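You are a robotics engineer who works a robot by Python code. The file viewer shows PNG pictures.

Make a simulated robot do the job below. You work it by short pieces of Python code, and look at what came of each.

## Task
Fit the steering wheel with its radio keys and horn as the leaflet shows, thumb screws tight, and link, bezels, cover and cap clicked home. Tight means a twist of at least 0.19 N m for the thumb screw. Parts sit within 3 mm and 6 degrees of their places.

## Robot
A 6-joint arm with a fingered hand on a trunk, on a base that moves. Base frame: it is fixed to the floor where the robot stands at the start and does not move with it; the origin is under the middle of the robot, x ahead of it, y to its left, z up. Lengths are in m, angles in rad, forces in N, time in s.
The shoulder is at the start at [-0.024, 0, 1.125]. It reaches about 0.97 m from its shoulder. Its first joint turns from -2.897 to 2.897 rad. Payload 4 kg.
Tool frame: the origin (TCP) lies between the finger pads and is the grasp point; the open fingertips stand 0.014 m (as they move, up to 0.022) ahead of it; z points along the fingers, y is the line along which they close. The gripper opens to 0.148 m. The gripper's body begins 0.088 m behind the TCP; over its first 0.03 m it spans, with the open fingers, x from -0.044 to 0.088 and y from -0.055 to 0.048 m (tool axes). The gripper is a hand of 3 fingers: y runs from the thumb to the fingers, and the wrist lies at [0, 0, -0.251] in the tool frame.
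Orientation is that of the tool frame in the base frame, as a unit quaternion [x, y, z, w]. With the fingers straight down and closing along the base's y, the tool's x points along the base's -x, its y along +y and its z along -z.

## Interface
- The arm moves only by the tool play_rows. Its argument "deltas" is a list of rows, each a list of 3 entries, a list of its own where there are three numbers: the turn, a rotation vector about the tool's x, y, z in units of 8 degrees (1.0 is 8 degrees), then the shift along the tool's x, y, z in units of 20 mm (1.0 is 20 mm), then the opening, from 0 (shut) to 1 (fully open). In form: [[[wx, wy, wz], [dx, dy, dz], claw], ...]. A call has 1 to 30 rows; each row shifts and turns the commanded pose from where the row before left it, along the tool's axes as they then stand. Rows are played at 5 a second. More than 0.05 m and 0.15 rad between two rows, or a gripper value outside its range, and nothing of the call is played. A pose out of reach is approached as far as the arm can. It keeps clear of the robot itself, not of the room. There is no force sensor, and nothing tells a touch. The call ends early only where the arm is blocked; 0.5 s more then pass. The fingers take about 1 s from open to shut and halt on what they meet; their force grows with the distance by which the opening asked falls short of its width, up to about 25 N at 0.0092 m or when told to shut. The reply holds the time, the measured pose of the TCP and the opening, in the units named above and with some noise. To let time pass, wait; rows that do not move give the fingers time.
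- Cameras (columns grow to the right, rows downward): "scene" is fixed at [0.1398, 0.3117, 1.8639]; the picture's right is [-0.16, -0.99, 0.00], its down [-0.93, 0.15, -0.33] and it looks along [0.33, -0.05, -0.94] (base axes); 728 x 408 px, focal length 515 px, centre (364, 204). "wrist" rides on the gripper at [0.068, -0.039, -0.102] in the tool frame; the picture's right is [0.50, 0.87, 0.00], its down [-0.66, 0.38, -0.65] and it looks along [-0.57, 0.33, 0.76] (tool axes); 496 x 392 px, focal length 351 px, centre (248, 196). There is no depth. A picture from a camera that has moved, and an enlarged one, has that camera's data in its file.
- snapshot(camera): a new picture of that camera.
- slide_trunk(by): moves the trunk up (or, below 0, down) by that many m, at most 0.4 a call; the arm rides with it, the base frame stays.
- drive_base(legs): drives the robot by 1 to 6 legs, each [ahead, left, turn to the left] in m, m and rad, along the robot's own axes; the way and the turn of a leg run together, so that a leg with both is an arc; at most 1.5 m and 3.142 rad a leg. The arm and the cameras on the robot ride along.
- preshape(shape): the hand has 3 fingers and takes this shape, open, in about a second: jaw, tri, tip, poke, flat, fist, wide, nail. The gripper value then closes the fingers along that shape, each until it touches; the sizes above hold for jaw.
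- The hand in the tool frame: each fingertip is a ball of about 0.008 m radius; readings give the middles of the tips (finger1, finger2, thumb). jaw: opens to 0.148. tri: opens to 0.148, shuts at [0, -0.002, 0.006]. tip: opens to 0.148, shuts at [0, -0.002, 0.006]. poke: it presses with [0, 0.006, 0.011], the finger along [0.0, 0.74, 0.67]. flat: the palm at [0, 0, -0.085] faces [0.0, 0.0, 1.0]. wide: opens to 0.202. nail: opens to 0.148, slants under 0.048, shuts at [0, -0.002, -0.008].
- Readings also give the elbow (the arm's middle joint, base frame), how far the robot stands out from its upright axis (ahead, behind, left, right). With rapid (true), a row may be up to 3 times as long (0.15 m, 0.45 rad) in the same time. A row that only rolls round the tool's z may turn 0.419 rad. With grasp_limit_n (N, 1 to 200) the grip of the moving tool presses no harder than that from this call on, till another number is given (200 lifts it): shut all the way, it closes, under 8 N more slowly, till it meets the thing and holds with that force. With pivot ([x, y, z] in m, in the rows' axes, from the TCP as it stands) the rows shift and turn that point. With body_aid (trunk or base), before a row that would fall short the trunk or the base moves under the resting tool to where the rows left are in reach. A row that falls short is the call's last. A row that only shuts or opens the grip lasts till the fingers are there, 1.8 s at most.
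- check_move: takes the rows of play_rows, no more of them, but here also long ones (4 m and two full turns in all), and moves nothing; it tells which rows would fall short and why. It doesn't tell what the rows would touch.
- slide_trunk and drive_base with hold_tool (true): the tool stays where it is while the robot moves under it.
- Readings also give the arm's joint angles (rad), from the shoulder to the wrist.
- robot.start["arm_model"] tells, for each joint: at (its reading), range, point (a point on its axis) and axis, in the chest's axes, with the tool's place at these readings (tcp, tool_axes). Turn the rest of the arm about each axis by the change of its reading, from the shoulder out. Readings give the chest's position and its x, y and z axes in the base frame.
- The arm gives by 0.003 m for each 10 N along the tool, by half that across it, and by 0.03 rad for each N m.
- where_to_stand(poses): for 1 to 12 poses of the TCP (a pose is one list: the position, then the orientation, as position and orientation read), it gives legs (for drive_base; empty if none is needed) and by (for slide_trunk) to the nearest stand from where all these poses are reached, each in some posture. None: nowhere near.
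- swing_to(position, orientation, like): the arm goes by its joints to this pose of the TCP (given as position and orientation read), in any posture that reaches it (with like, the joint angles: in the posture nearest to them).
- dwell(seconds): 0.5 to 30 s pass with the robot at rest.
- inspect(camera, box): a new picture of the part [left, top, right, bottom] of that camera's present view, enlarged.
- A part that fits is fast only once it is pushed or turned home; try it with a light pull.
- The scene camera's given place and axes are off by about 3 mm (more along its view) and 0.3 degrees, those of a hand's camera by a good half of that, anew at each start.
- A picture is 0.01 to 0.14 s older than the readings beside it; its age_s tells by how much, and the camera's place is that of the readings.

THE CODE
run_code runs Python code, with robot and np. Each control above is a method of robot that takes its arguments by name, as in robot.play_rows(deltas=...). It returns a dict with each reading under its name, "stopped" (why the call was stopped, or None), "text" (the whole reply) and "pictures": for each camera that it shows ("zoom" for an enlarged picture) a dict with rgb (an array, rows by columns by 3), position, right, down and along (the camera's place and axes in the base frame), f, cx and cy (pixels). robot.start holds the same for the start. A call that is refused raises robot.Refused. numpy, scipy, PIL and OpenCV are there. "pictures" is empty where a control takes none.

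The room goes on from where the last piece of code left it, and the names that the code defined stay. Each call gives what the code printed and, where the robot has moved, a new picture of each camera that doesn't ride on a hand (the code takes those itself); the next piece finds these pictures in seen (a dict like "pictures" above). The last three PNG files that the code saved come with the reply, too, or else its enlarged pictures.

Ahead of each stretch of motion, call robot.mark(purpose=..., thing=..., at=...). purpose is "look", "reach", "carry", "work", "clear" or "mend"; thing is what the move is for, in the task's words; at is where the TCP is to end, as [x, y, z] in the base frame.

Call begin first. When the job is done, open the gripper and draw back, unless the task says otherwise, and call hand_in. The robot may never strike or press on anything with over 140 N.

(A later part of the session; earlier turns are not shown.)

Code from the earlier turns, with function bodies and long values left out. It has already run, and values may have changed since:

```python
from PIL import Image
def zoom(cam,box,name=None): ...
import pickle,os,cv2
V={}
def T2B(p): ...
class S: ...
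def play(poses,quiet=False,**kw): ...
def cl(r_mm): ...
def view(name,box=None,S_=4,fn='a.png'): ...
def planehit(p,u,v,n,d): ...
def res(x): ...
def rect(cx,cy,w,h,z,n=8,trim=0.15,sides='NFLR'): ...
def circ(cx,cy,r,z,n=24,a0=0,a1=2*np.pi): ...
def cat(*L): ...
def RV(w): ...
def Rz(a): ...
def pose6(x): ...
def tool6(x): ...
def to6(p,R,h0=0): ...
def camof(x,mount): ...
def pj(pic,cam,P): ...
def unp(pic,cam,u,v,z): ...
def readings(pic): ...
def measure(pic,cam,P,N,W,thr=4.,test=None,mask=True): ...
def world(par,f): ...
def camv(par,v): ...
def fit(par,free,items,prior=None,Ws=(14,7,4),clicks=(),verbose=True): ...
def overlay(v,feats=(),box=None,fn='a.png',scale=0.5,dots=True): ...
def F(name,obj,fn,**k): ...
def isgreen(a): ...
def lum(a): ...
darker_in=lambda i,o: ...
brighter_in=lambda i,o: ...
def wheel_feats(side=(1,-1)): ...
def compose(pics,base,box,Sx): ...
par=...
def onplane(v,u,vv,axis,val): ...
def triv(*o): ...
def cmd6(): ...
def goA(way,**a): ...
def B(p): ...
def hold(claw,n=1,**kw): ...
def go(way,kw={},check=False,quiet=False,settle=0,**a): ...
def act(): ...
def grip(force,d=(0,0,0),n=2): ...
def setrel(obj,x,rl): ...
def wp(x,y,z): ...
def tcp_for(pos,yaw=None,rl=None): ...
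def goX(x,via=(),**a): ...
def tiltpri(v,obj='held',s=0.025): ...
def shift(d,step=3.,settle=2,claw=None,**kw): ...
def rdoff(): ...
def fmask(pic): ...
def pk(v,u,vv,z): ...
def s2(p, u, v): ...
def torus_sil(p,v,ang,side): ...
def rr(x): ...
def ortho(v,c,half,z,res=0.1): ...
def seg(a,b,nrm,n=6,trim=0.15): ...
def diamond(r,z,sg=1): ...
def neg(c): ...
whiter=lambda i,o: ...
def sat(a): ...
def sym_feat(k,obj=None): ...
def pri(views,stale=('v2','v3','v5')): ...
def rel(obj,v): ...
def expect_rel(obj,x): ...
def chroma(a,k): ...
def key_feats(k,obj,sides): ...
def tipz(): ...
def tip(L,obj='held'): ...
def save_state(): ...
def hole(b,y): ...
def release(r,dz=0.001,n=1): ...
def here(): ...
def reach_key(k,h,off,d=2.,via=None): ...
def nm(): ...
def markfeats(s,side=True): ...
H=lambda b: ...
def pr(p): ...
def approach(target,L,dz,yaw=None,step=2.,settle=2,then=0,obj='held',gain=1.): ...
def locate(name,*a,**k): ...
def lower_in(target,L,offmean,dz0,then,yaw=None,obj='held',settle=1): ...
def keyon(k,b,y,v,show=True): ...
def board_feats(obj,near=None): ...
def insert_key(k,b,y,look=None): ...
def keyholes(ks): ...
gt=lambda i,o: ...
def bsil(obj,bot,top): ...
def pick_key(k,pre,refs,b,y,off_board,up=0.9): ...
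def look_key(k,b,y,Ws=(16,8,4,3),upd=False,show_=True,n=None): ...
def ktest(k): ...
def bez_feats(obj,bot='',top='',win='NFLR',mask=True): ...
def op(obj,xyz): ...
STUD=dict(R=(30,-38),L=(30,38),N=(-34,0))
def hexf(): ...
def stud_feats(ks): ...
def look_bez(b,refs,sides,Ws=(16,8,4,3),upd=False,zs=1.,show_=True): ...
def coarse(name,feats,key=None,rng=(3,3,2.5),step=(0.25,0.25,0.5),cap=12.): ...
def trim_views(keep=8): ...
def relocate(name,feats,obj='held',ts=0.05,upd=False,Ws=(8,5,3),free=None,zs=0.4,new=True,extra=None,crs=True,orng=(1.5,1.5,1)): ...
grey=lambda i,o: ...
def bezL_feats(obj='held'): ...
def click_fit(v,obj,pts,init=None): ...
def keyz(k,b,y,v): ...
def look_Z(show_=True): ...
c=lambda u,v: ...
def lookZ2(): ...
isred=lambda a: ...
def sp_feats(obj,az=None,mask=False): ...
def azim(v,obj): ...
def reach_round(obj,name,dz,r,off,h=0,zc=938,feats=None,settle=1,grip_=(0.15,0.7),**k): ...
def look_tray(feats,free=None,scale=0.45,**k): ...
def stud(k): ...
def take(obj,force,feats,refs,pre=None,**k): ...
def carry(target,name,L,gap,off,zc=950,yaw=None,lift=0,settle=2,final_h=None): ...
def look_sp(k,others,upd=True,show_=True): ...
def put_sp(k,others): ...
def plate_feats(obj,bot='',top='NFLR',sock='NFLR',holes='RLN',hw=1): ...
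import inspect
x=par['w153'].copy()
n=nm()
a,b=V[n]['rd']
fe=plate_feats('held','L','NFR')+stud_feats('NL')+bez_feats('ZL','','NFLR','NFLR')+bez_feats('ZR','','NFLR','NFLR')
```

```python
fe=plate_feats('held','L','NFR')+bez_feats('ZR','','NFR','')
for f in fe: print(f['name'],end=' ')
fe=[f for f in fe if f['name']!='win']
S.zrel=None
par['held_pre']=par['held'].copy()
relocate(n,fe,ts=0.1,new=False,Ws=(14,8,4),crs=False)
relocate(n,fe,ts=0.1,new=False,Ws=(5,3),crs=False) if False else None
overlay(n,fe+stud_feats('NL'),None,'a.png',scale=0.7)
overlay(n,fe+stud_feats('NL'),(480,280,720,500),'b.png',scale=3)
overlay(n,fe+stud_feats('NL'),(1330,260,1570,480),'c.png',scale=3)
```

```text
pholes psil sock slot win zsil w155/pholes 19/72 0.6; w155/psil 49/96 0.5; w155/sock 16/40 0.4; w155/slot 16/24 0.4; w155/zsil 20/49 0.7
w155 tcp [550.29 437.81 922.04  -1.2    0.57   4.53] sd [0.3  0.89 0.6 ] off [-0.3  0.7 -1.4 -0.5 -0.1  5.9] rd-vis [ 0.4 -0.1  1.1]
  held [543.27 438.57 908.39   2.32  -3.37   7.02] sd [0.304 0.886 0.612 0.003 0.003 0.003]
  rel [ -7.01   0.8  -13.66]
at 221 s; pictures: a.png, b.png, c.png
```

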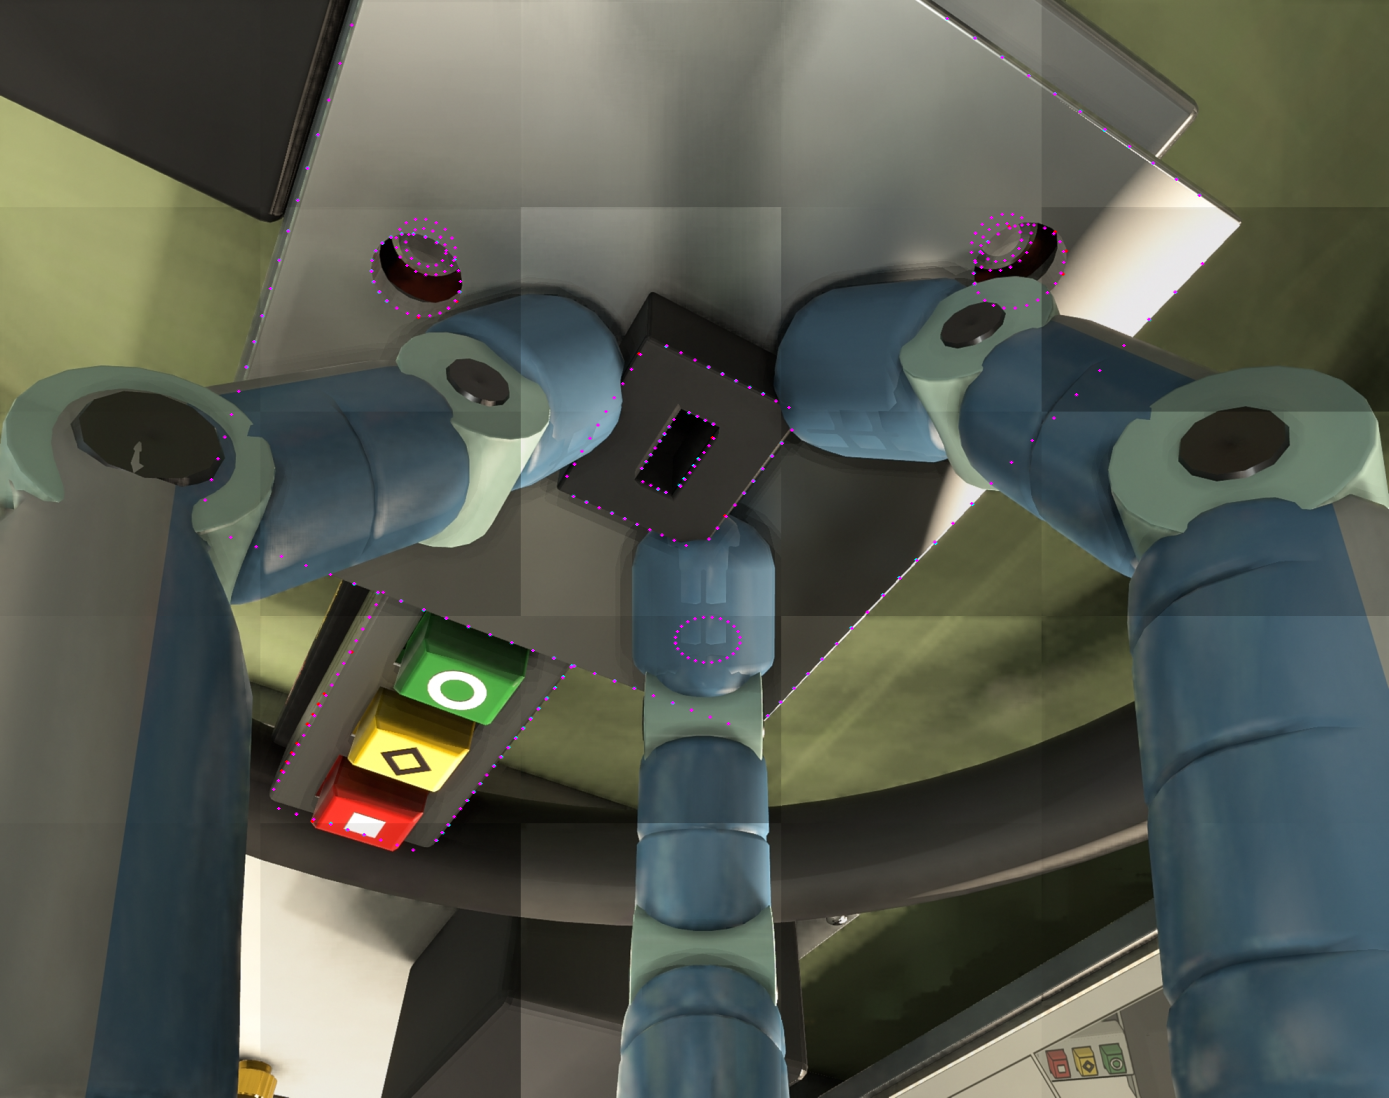

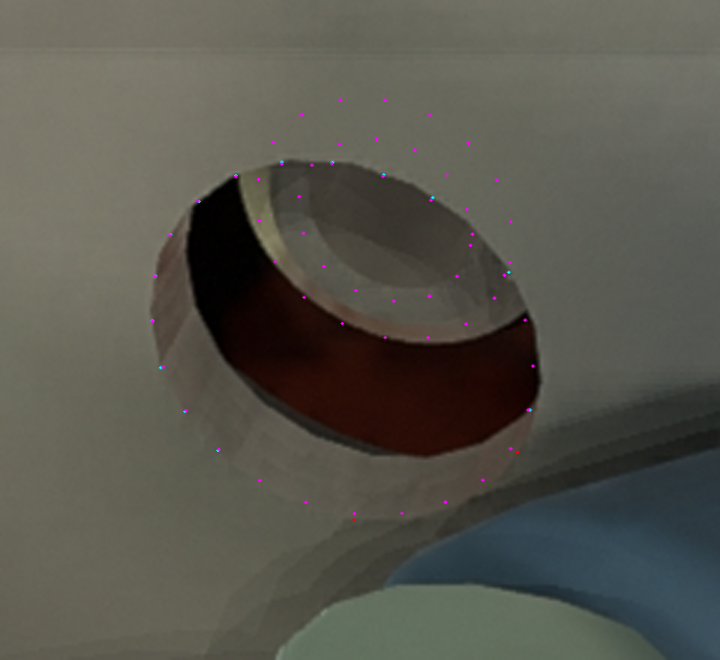

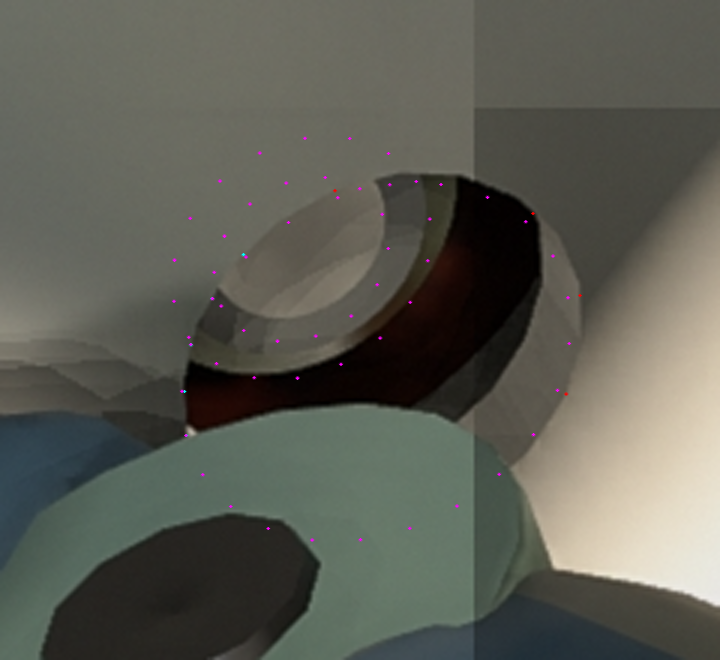

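```python
def stud_vis(ks,v):
    L=[]
    c=camv(par,v)[0]
    for k in ks:
        d=wp(*STUD[k],0)-c;a=np.arctan2(d[1],d[0])
        L.append(F('stud'+k,'wheel',lambda p,k=k,a=a:circ(*STUD[k],p['st'][1],p['st'][0],14,a-1.3,a+1.3),thr=0.8,W=0.7,mask=False))
        L.append(F('stud'+k+'2','wheel',lambda p,k=k,a=a:circ(*STUD[k],p['st'][2],p['st'][0],14,a-1.0,a+1.0),thr=0.8,W=0.45,mask=False))
    return L
a,b=V[n]['rd'];print(a,b)
for dz in (0,1):
  par[n][2]=922.04+dz
  fe2=fe+stud_vis('NL',n)
  def pr(p):
    r=rel('held',n);return [(p[n]-a)/[1.5,1.5,1.,.003,.003,.003],(p[n]-b)/[1.5,1.5,1.,.003,.003,.003],r[1][:2,2]/0.05]
  setrel('held',par[n],S.rel)
  sd_=fit(par,{n:None,'held':None},[(n,f) for f in fe2],pr,Ws=(8,6,4,3))
  print(par[n],par['held'],sd_[n])
S.rel=rel('held',n)
overlay(n,fe2,(480,280,720,500),'b.png',scale=3)
overlay(n,fe2,(1330,260,1570,480),'c.png',scale=3)
overlay(n,fe2,(330,780,900,1260),'a.png',scale=1.6)
print(par['wheel'])
```

```text
[551.0323 438.3386 922.7     -0.0013   0.0015   0.0046] [550.3702 437.0107 923.5916  -0.0024  -0.0006   0.0052]
w155/pholes 17/72 0.5; w155/psil 44/96 0.5; w155/sock 18/40 0.4; w155/slot 13/24 0.4; w155/zsil 33/49 0.4; w155/studN 2/14 0.8; w155/studN2 4/14 0.4; w155/studL 4/14 0.7; w155/studL2 4/14 0.7
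[549.9911 438.1268 922.9164  -0.0012   0.0003   0.0034] [542.972  438.8847 909.2476   0.0023  -0.0038   0.0055] [0.1378, 0.156, 0.2856, 0.0018, 0.002, 0.0011]
w155/pholes 17/72 0.6; w155/psil 49/96 0.4; w155/sock 14/40 0.4; w155/slot 15/24 0.4; w155/zsil 24/49 0.2; w155/studN 4/14 0.7; w155/studN2 1/14 0.0; w155/studL 3/14 1.4; w155/studL2 9/14 0.5
[549.9886 438.0643 923.1425  -0.0012   0.0006   0.0032] [542.9644 438.8227 909.4794   0.0021  -0.0031   0.0059] [0.1205, 0.173, 0.2536, 0.0019, 0.0021, 0.001]
[542.812  438.5281 875.2845   0.       0.      -0.0011]
at 221 s; pictures: b.png, c.png, a.png
```

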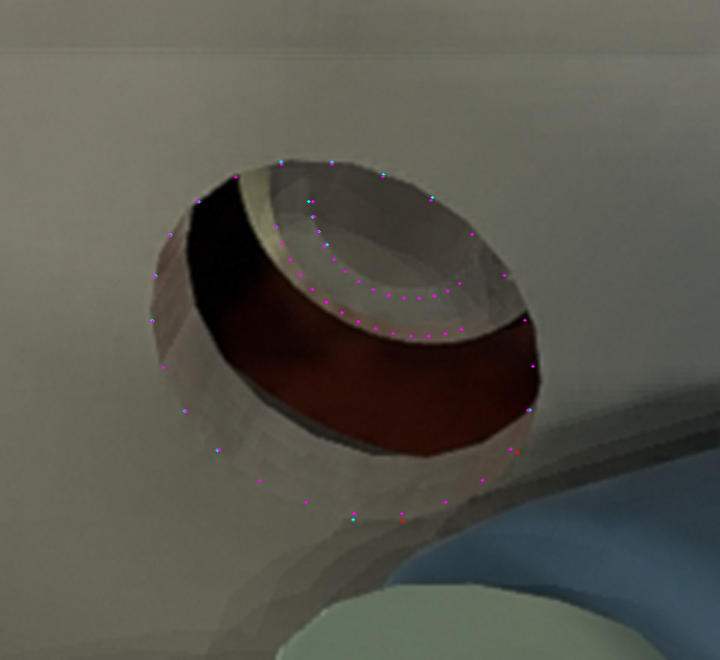

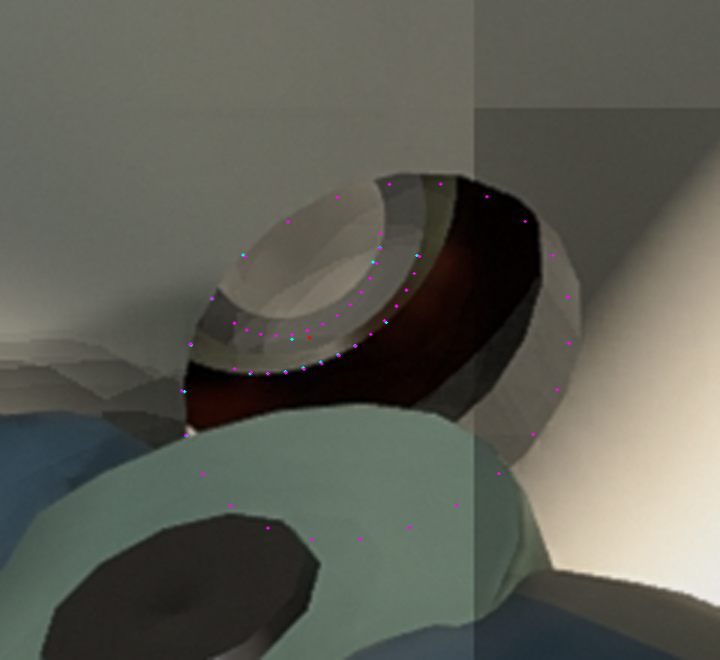

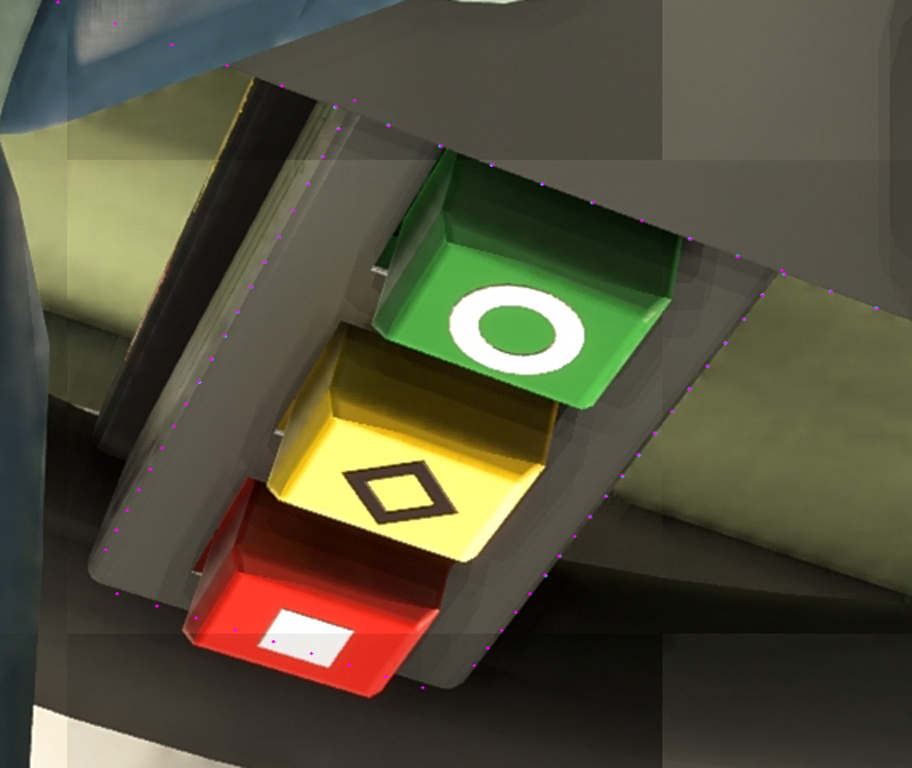

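```python
S.lastview=n
robot.mark(purpose='carry',thing='horn plate',at=B(par[n][:3]-[0,0,9]))
ps=[]
for i,z in enumerate([2.2,4.4,6.2,7.8,9.0]):
    k=min(1,(i+1)/2)
    ps.append((S.p+T2B([-0.1*k,-0.1*k,-z])/1000,Rz(-0.005*k)@S.R,S.claw))
play(ps+[ps[-1]]*2);S.h-=0.005
n=nm()
relocate(n,fe,ts=0.1,Ws=(10,6,4),crs=False)
overlay(n,fe+stud_feats('NL'),None,'a.png',scale=0.6)
overlay(n,fe+stud_feats('NL'),(480,280,720,500),'b.png',scale=3)
overlay(n,fe+stud_feats('NL'),(1330,260,1570,480),'c.png',scale=3)
```

```text
t 222.5 cmd [0.5504 0.437  0.9145] meas-cmd mm [-1.4  0.8  0.6] rot mrad [-0.6  0.9  2.5] w 0.0271 tips [[18.5, 10.1, 5.0], [-17.2, 9.4, 4.5], [0.1, -20.7, 5.2]] j [-0.4, 0.529, 0.0, 1.768, -0.079, 0.726, 0.456]
w156/pholes 21/72 0.8; w156/psil 43/96 0.6; w156/sock 17/40 0.3; w156/slot 11/24 0.0; w156/zsil 31/49 0.3
w156 tcp [549.88 437.25 915.09  -1.61   1.04  -4.54] sd [0.21 0.69 0.42] off [-0.6  0.2  0.6 -0.9  0.3  1.8] rd-vis [0.  0.4 0.4]
  held [542.84 438.07 901.46   0.55  -0.65  -2.56] sd [0.215 0.69  0.438 0.003 0.003 0.002]
  rel [ -7.03   0.81 -13.63]
at 223 s; pictures: scene, a.png, b.png, c.png
```

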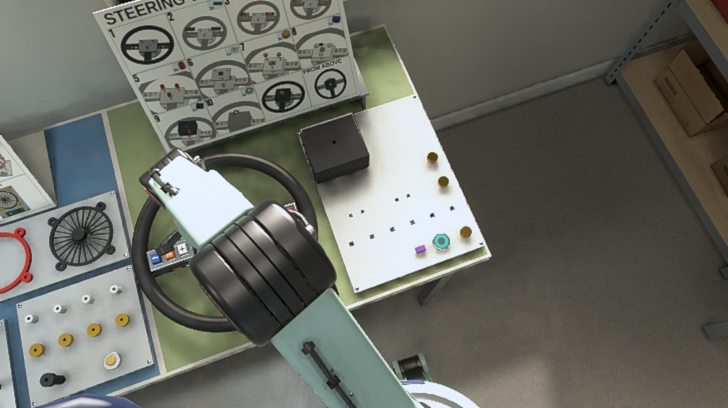

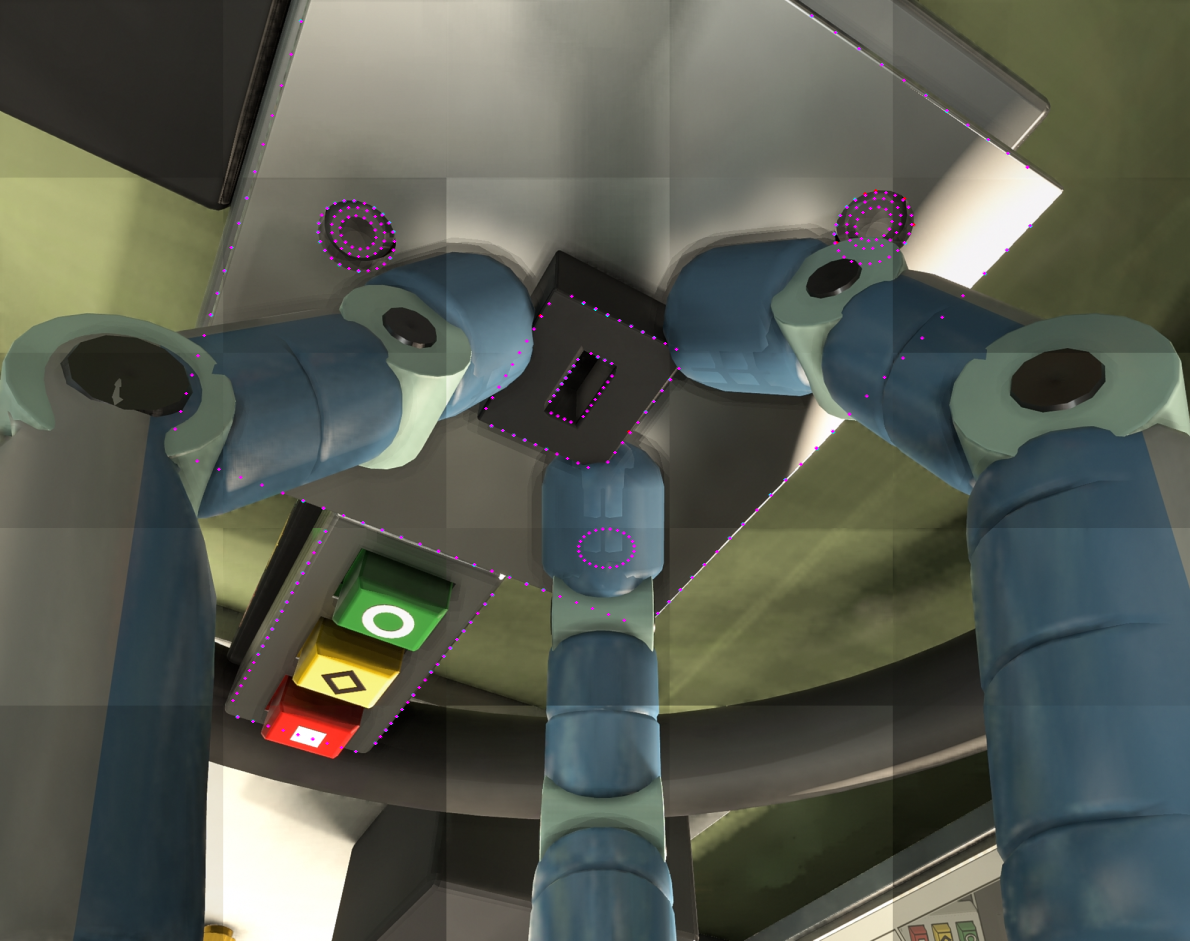

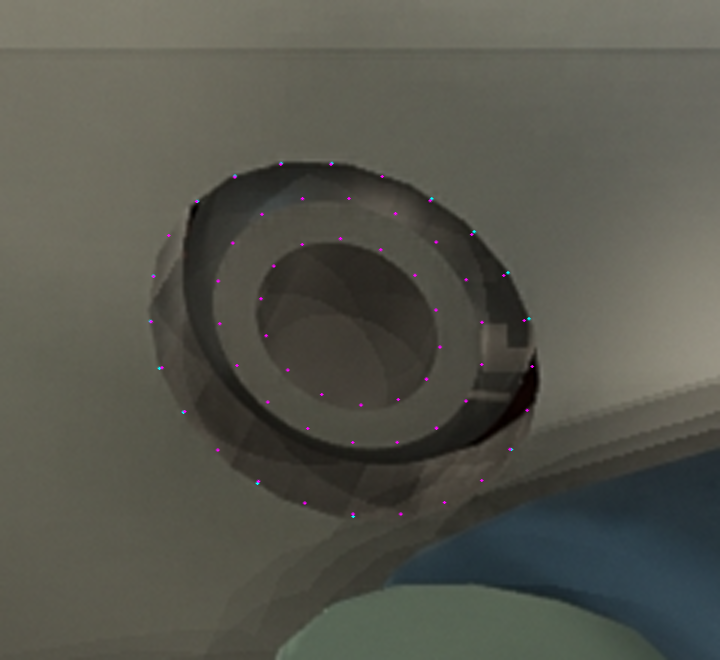

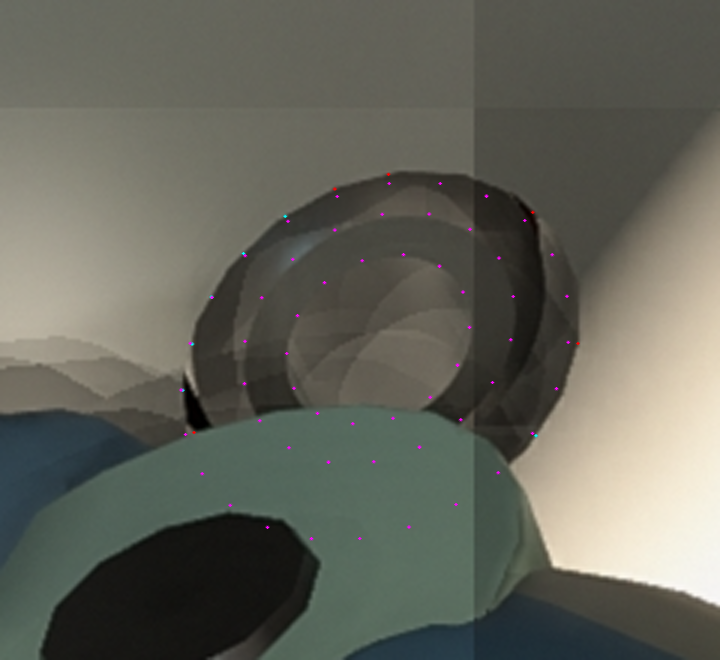

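```python
par['plateW']=par['held'].copy()
overlay('w150',[],(400,1140,680,1400),'a.png',scale=3)
sg=zoom('scene',[405,140,485,260],'b.png');print(sg['rgb'].shape,sg['f'],sg['cx'],sg['cy'])
sl=zoom('scene',[230,30,350,100],'c.png')
pts={'A':(396.3,-21.3,848.5),'B':(515,-21,848.5),'C':(574.8,-21.5,848.5)}
for v in V:
    if v not in par and v!='s0': continue
    try:
        c=camv(par,v);q=pj(V[v],c,np.array(list(pts.values())));H,W=V[v]['rgb'].shape[:2]
        d=(np.array(list(pts.values()))-c[0])@c[1][:,2]
        o=[(k,q[i].round().tolist(),round(d[i])) for i,k in enumerate(pts) if 30<q[i,0]<W-30 and 30<q[i,1]<H-30 and d[i]>0 and chroma(V[v]['rgb'][int(q[i,1]),int(q[i,0])].astype(float),'gold')>0.12]
        if o: print(v,o)
    except Exception as e: print(v,e)
```

```text
(408, 728, 3) 1749.9 88.6 217.6
v2 [('B', [460.0, 1232.0], 270), ('C', [746.0, 1313.0], 289)]
s0 [('A', [2077.0, 849.0], 1054), ('B', [1939.0, 546.0], 1090), ('C', [1875.0, 400.0], 1109)]
v0 [('A', [1273.0, 455.0], 376), ('B', [1107.0, 774.0], 449)]
v3 [('B', [391.0, 1469.0], 237)]
v3b [('B', [381.0, 1482.0], 234)]
v4 [('B', [375.0, 1480.0], 235)]
v5 [('B', [415.0, 1364.0], 251), ('C', [725.0, 1440.0], 271)]
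v6 [('C', [400.0, 1456.0], 382)]
v7 [('C', [410.0, 1503.0], 375)]
v8 [('C', [391.0, 1528.0], 369)]
v11 [('C', [432.0, 1433.0], 390)]
v12 [('B', [568.0, 1156.0], 173)]
k8 [('A', [1597.0, 1348.0], 203)]
w111 [('A', [1603.0, 1335.0], 205)]
k9 [('B', [1909.0, 375.0], 109)]
w116 [('B', [1893.0, 386.0], 109)]
z1 [('B', [1337.0, 1258.0], 194), ('C', [1703.0, 1032.0], 162)]
z2 [('B', [1329.0, 1258.0], 193), ('C', [1696.0, 1030.0], 161)]
z4 [('C', [520.0, 1436.0], 251)]
z5 [('B', [451.0, 1435.0], 244), ('C', [765.0, 1509.0], 264)]
z6 [('C', [1254.0, 1495.0], 242)]
z7 [('C', [1255.0, 1499.0], 242)]
w147 [('A', [417.0, 1515.0], 261)]
w150 [('A', [526.0, 1312.0], 207), ('B', [1186.0, 1485.0], 246)]
at 223 s; pictures: a.png, b.png, c.png
```

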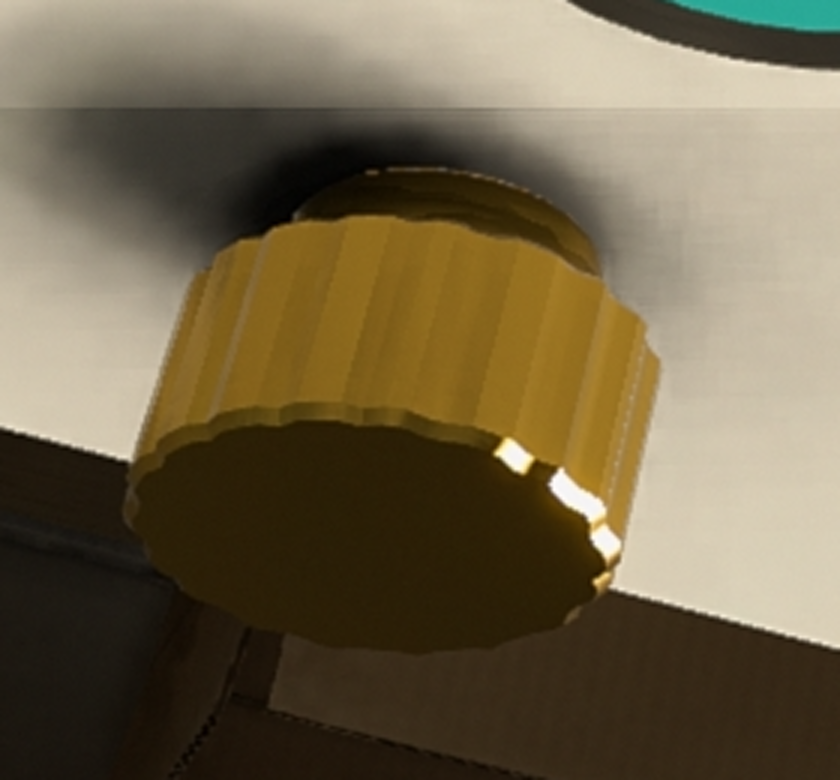

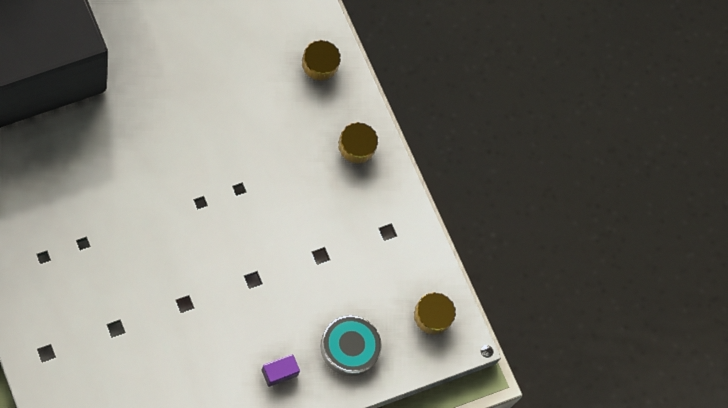

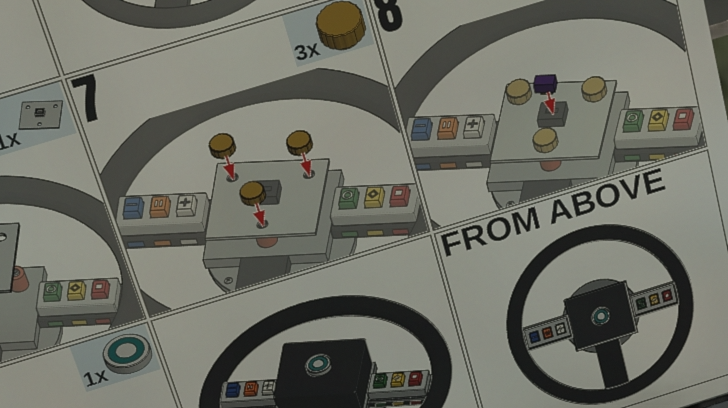

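```python
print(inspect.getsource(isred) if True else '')
par['td']=np.array([11.5,12.0,8.0,16.0,0.7])  # R, knob height, collar r, total height over the tray, chamfer
isgold=lambda a:chroma(a,'gold')>0.10
def ts_feats(obj,v,collar=True,near=True,mask=True):
    az=azim(v,obj)
    L=[F('tfar',obj,lambda p:circ(0,0,p['td'][0]-0.35,-0.2,26,az+np.pi/2+0.15,az+1.5*np.pi-0.15),thr=1.2,test=lambda i,o:isgold(i)&~isgold(o),mask=mask)]
    L.append(F('tbot',obj,lambda p:cat(circ(0,0,p['td'][0]-0.1,-p['td'][1],24,az-1.4,az+1.4)),thr=1.2,test=lambda i,o:isgold(i),mask=mask))
    def sides(p):
        c=camv(p,v)[0]-p[obj][:3];a=np.arccos(p['td'][0]/np.hypot(c[0],c[1])) if np.hypot(c[0],c[1])>p['td'][0]*1.2 else 0.5
        return cat(*[seg([p['td'][0]*np.cos(az+s*a),p['td'][0]*np.sin(az+s*a),-1],[p['td'][0]*np.cos(az+s*a),p['td'][0]*np.sin(az+s*a),-p['td'][1]+0.5],[np.cos(az+s*a),np.sin(az+s*a),0],7) for s in(1,-1)])
    L.append(F('tside',obj,sides,thr=1.2,vert=True,test=lambda i,o:isgold(i)&~isgold(o),mask=mask))
    if near: L.append(F('tnear',obj,lambda p:circ(0,0,p['td'][0]-p['td'][4]-0.1,0,16,az-1.1,az+1.1),thr=1.2,test=lambda i,o:isgold(i)&isgold(o),mask=mask,w=0.5))
    if collar: L.append(F('tcol',obj,lambda p:circ(0,0,p['td'][2],-p['td'][3],10,az-0.7,az+0.7),thr=1.,mask=mask,w=0.5))
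    return L
for k,p_ in pts.items(): par['T'+k]=np.array([*p_,0,0,0.])
par['TA'][2]=par['TB'][2]=par['TC'][2]=850
def crop(v,obj,half=20,fe=None,sz=420):
    c=camv(par,v);q=pj(V[v],c,par[obj][None,:3]-[0,0,6])[0];d=(par[obj][:3]-c[0])@c[1][:,2];hp=int(half*V[v]['f']/d)
    H,W=V[v]['rgb'].shape[:2];x0=int(np.clip(q[0]-hp,0,W-2*hp));y0=int(np.clip(q[1]-hp,0,H-2*hp))
    overlay(v,fe or [],(x0,y0,x0+2*hp,y0+2*hp),'tmp.png',scale=sz/(2*hp));im=np.array(Image.open('tmp.png').convert('RGB').resize((sz,sz)));import os;os.remove('tmp.png')
    cv2.putText(im,v+obj,(5,18),0,0.6,(255,255,255),1);return im
from PIL import Image
def grid(ims,nc,fn='a.png'):
    ims=list(ims)+[ims[0]*0]*((-len(ims))%nc);Image.fromarray(np.vstack([np.hstack(ims[i:i+nc]) for i in range(0,len(ims),nc)])).save(fn)
TV=[('w150','TA'),('k8','TA'),('v0','TA'),('k9','TB'),('z1','TB'),('v12','TB'),('w150','TB'),('z1','TC'),('v2','TC'),('z6','TC'),('s0','TA'),('s0','TC')]
grid([crop(v,o,fe=ts_feats(o,v)) for v,o in TV],4)
```

```text
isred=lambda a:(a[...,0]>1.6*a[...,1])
at 223 s; pictures: a.png
```

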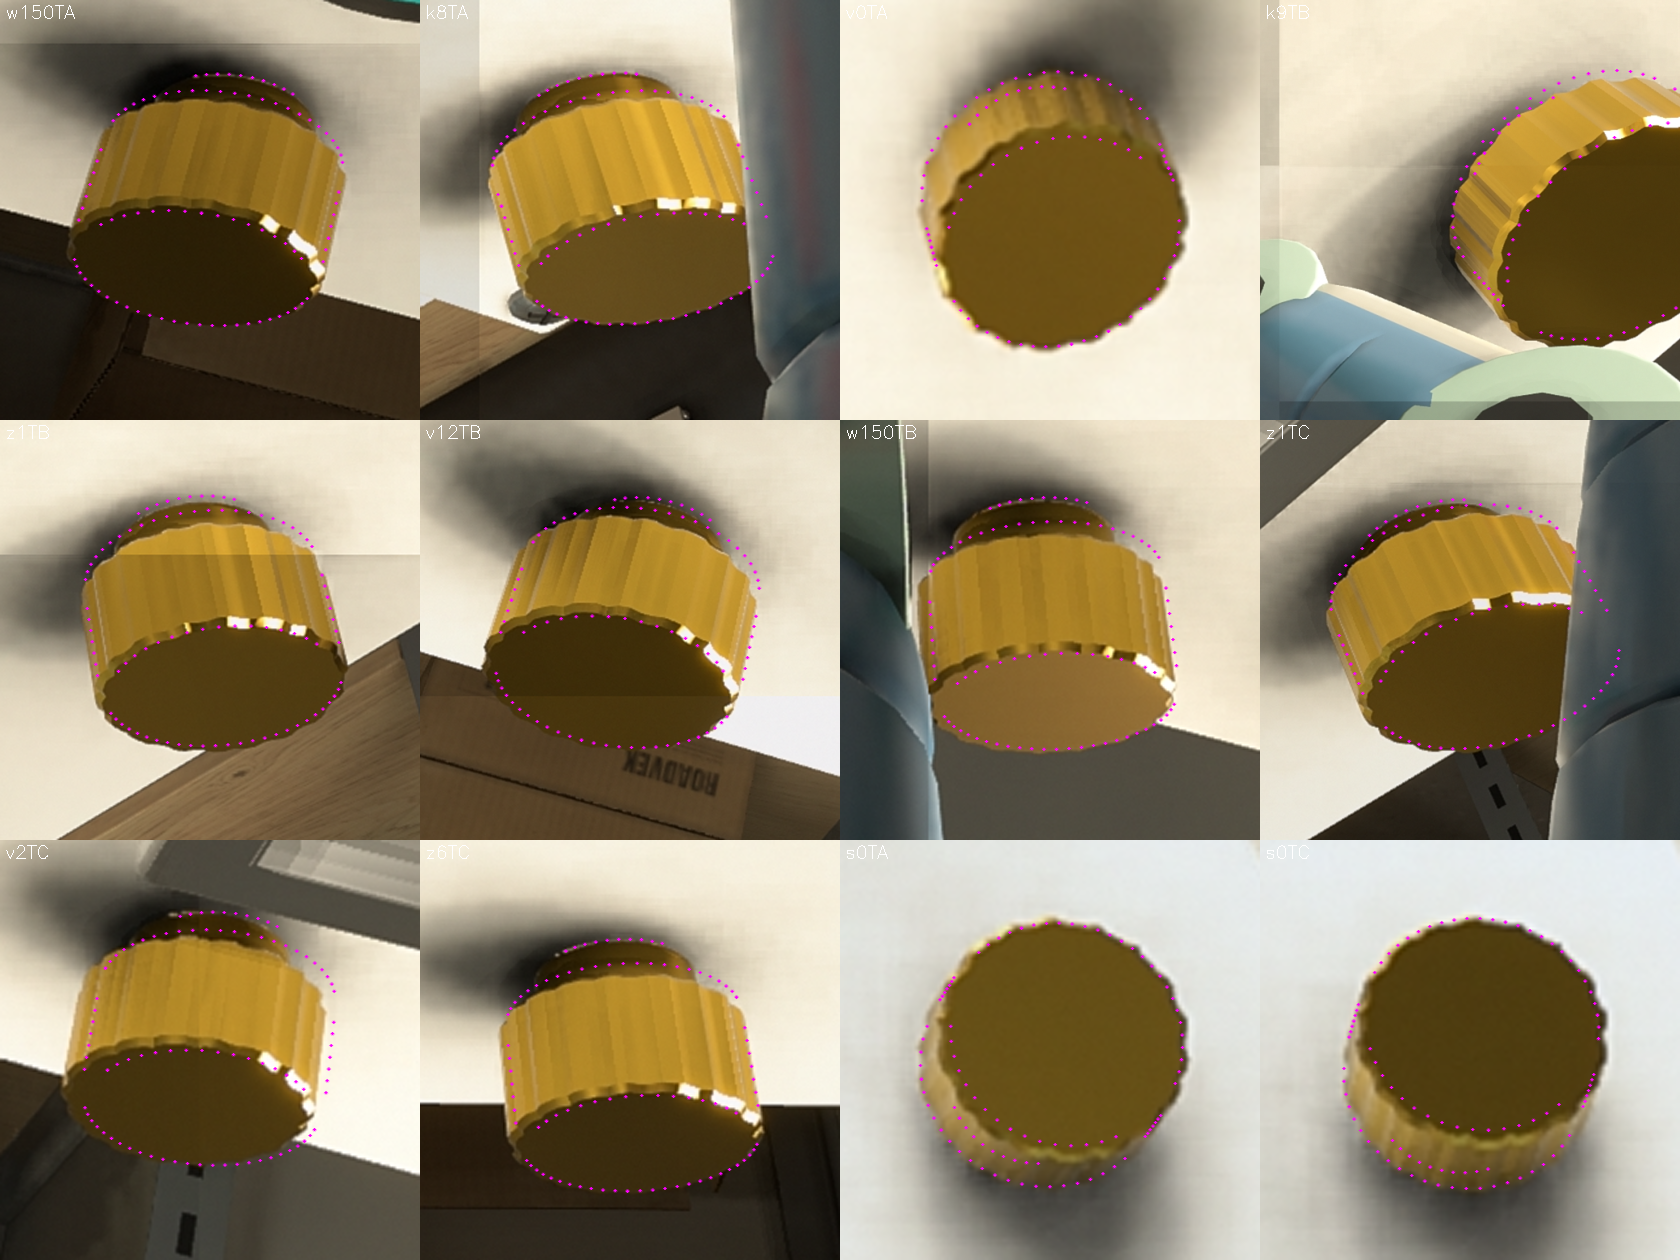

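```python
par['td']=np.array([11.9,10.8,8.0,16.0,0.7])
TV2=[x for x in TV if x[0] not in('v0','v2')]+[('s0','TB')]
items=[(v,f) for v,o in TV2 for f in ts_feats(o,v,collar=v not in('s0','k9'))]
pr=lambda p:[[(p['TA'][2]-p['TB'][2])/0.1,(p['TC'][2]-p['TB'][2])/0.1]]
sd_=fit(par,{'TA':[0,1,2],'TB':[0,1,2],'TC':[0,1,2],'td':None},items,pr,Ws=(10,7,5,4),verbose=False)
print(par['TA'],par['TB'],par['TC'],par['td'],sd_)
grid([crop(v,o,fe=ts_feats(o,v)) for v,o in TV],4)
```

```text
[396.245  -21.1321 849.9208   0.       0.       0.    ] [514.4731 -21.4741 849.9611   0.       0.       0.    ] [574.4069 -21.4797 849.9593   0.       0.       0.    ] [11.8865 10.6362  8.1026 15.566   0.4939] {'TA': [0.0699, 0.1208, 0.1001], 'TB': [0.0469, 0.0828, 0.0817], 'TC': [0.072, 0.1309, 0.1038], 'td': [0.0375, 0.1044, 1.0286, 0.727, 0.1783]}
at 223 s; pictures: a.png
```

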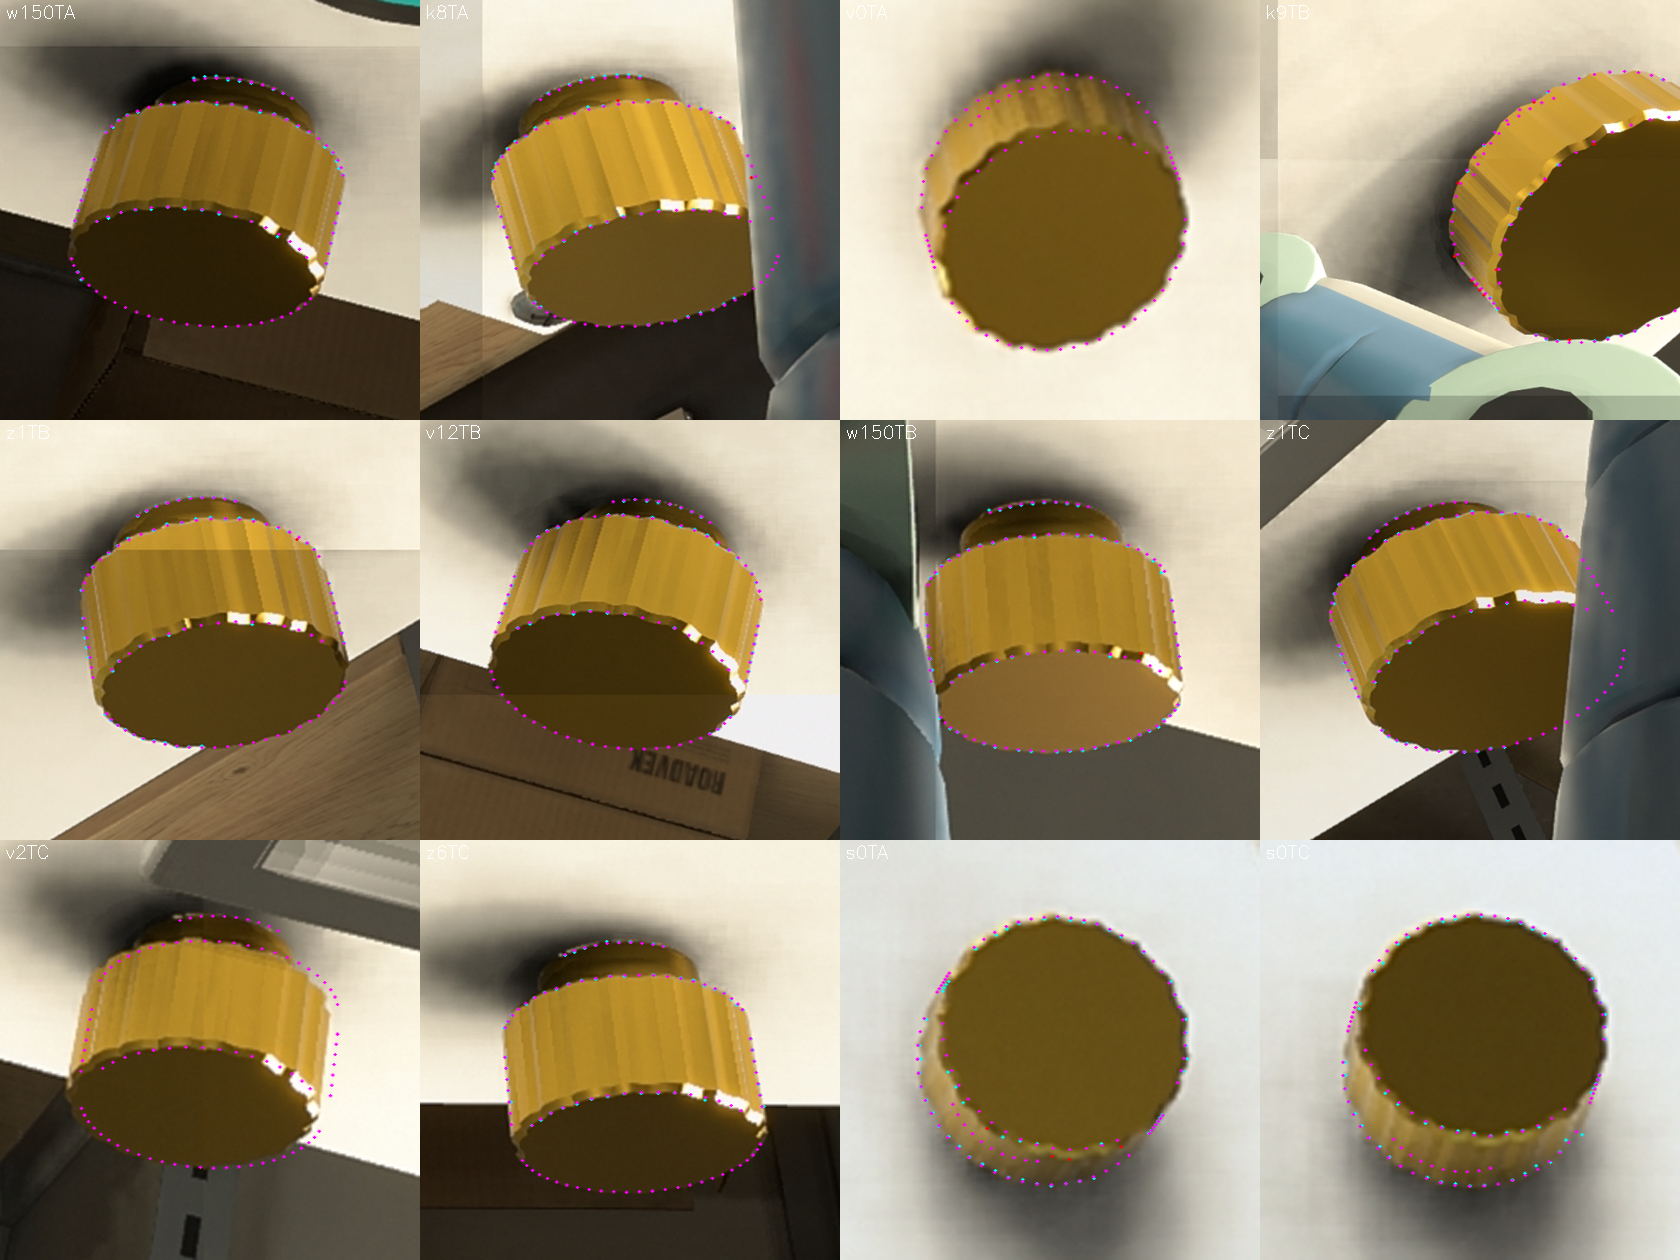

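```python
robot.mark(purpose='clear',thing='horn plate',at=B(here()+[0,0,25]))
release(28)
reach_round('TC','thumb screw',1.3,26,[0.5,0.3,0],h=1.6,zc=945,turn=(0.12,0.92))
print(S.last['text'][-700:])
n=nm()
def look_ts(n,obj,extra_feats=()):
    view(n,fn=None);V[n]['c6']=cmd6();V[n]['rd']=readings(V[n]);V[n]['tipz']=tipz();trim_views()
    a,b=V[n]['rd'];par[n]=(a+b)/2
    fe=ts_feats(obj,n,collar=False)+list(extra_feats)
    relocate(n,fe,obj=None,upd=True,new=False);return fe
fe=look_ts(n,'TC')
overlay(n,fe,None,'a.png',scale=0.6)
```

```text
t 227.7 cmd [ 0.5739 -0.0218  0.8513] meas-cmd mm [ 0.5 -0.2 -1.6] rot mrad [-1.8  2.2  7.2] w 0.0367 tips [[22.0, 13.2, 5.5], [-22.0, 13.8, 4.5], [0.5, -25.6, 6.6]] j [0.48, 0.754, 0.0, 1.552, 0.087, 0.721, -2.152]
time_s: 227.7
position: [0.5684, 0.0858, 0.8497]
orientation: [-0.112, 0.994, -0.001, -0.001]
width: 0.0367
shape: jaw
fingertips: [[0.022, 0.0132, 0.0055], [-0.022, 0.0138, 0.0045], [0.0005, -0.0256, 0.0066]]
joint angles: [0.48, 0.754, 0.0, 1.552, 0.087, 0.721, -2.152]
elbow: [0.3296, 0.1759, 1.3375]
joints allow a turn about the tool's z of: [5.061, -0.873]
trunk travel left (down, up): [-0.275, 0.042]
robot x, y, heading: [0.0451, 0.2598, 0.18]
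stands out: [0.539, 0.278, 0.343, 0.33]
chest position: [-0.0018, 0.2485, 1.1293]
chest axes: [[0.9746, 0.1809, -0.1323], [-0.1825, 0.9832, 0.0], [0.13, 0.0241, 0.9912]]
w157/tfar 11/26 0.4; w157/tbot 9/24 1.0; w157/tside 5/14 0.2; w157/tnear 8/16 0.7
w157 tcp [ 575.26  -20.71  850.97   -1.58    2.76 1605.71] sd [0.26 0.19 0.43] off [ 1.3  1.1 -0.3 -1.6  2.8  5.7] rd-vis [-0.6 -0.6 -1.1]
at 228 s; pictures: scene, a.png
```

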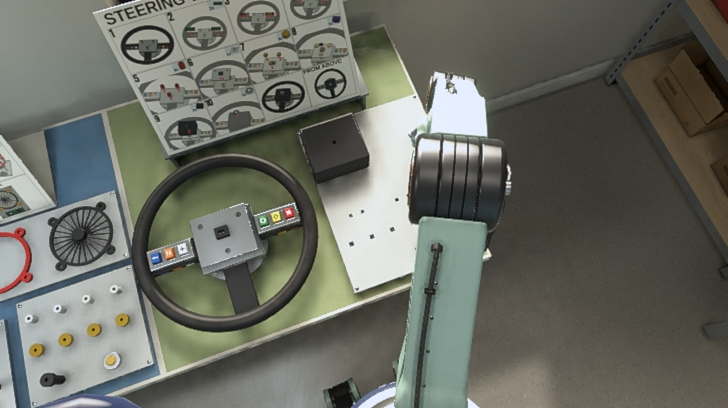

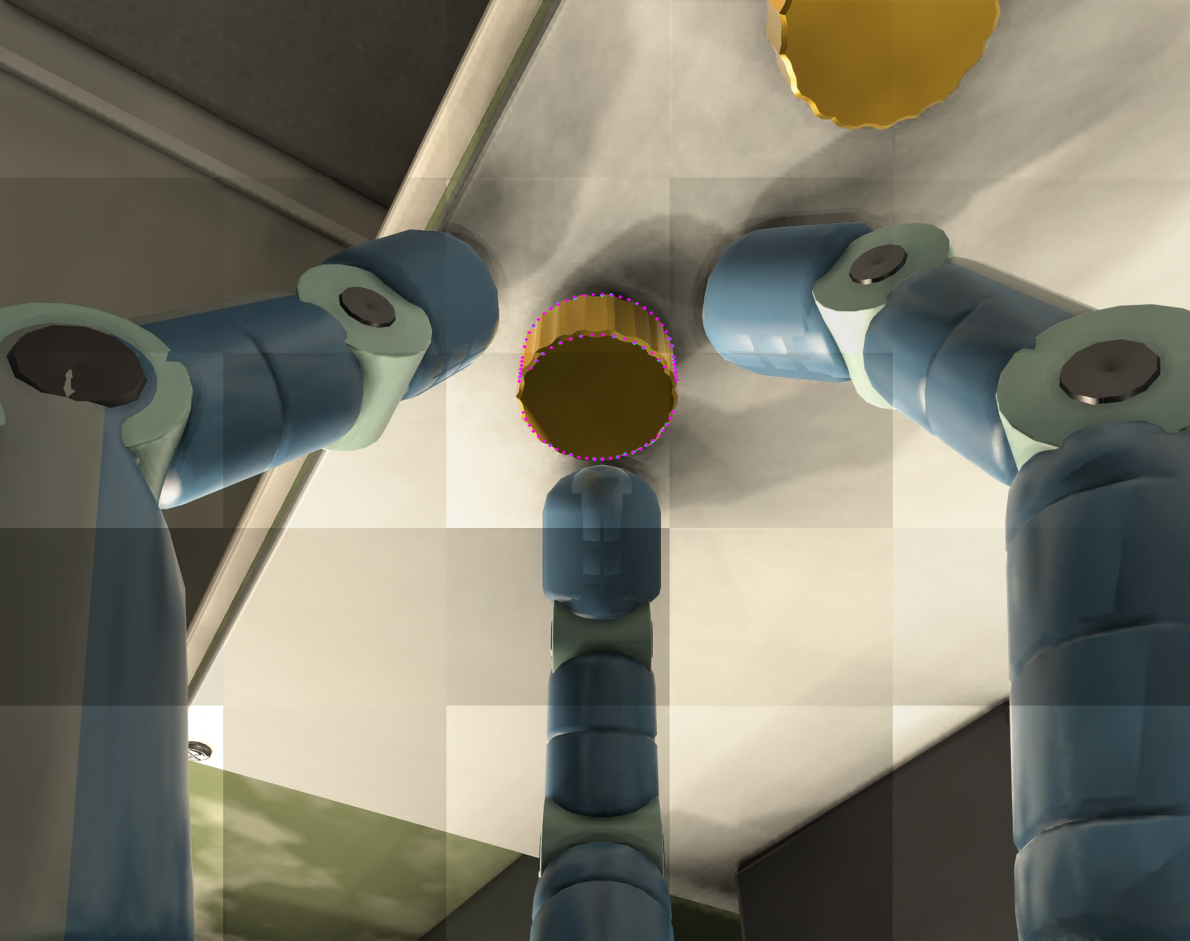

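```python
def take_ts(obj,force=15):
    pre=S.lastview;d=(par[obj][:3]-par[pre][:3])*[1,1,0];mv=np.linalg.norm(d)>1.0
    grip(force,d=d*0.8 if mv else (0,0,0))
    x=par[pre].copy()
    if mv: x[:3]+=d
    par['held']=par[obj].copy();par['held'][5]=0
    S.rel=expect_rel('held',x);S.zrel=(S.rel[0][2]+0.3,tipz())
    n=nm();par[n]=x
    fe=ts_feats('held',n,collar=False)
    relocate(n,fe,ts=0.02,free={'held':[0,1,2,3,4]});return n,fe
n,fe=take_ts('TC')
overlay(n,fe,(700,330,1300,900),'a.png',scale=1.5)
```

```text
t 229.4 cmd [ 0.5732 -0.0224  0.8513] meas-cmd mm [ 0.8  0.  -1.4] rot mrad [-1.8  2.2  5.2] w 0.0202 tips [[15.1, 10.2, 6.2], [-13.5, 7.3, 5.3], [0.1, -17.3, 5.6]] j [0.482, 0.754, 0.0, 1.553, 0.087, 0.721, -2.152]
w158/tfar 6/26 1.1; w158/tbot 4/24 0.1; w158/tnear 3/16 1.8
w158 tcp [ 574.27  -21.77  850.     -1.78    2.74 1604.56] sd [1.06 1.06 1.06] off [ 1.   0.6 -1.3 -1.8  2.7  4.6] rd-vis [-0.  0. -0.]
  held [572.84 -21.6  849.33  -1.24   3.7   -1.15] sd [1.085 1.082 1.121 0.019 0.018]
  rel [ 0.22  1.41 -0.68]
at 229 s; pictures: scene, a.png
```

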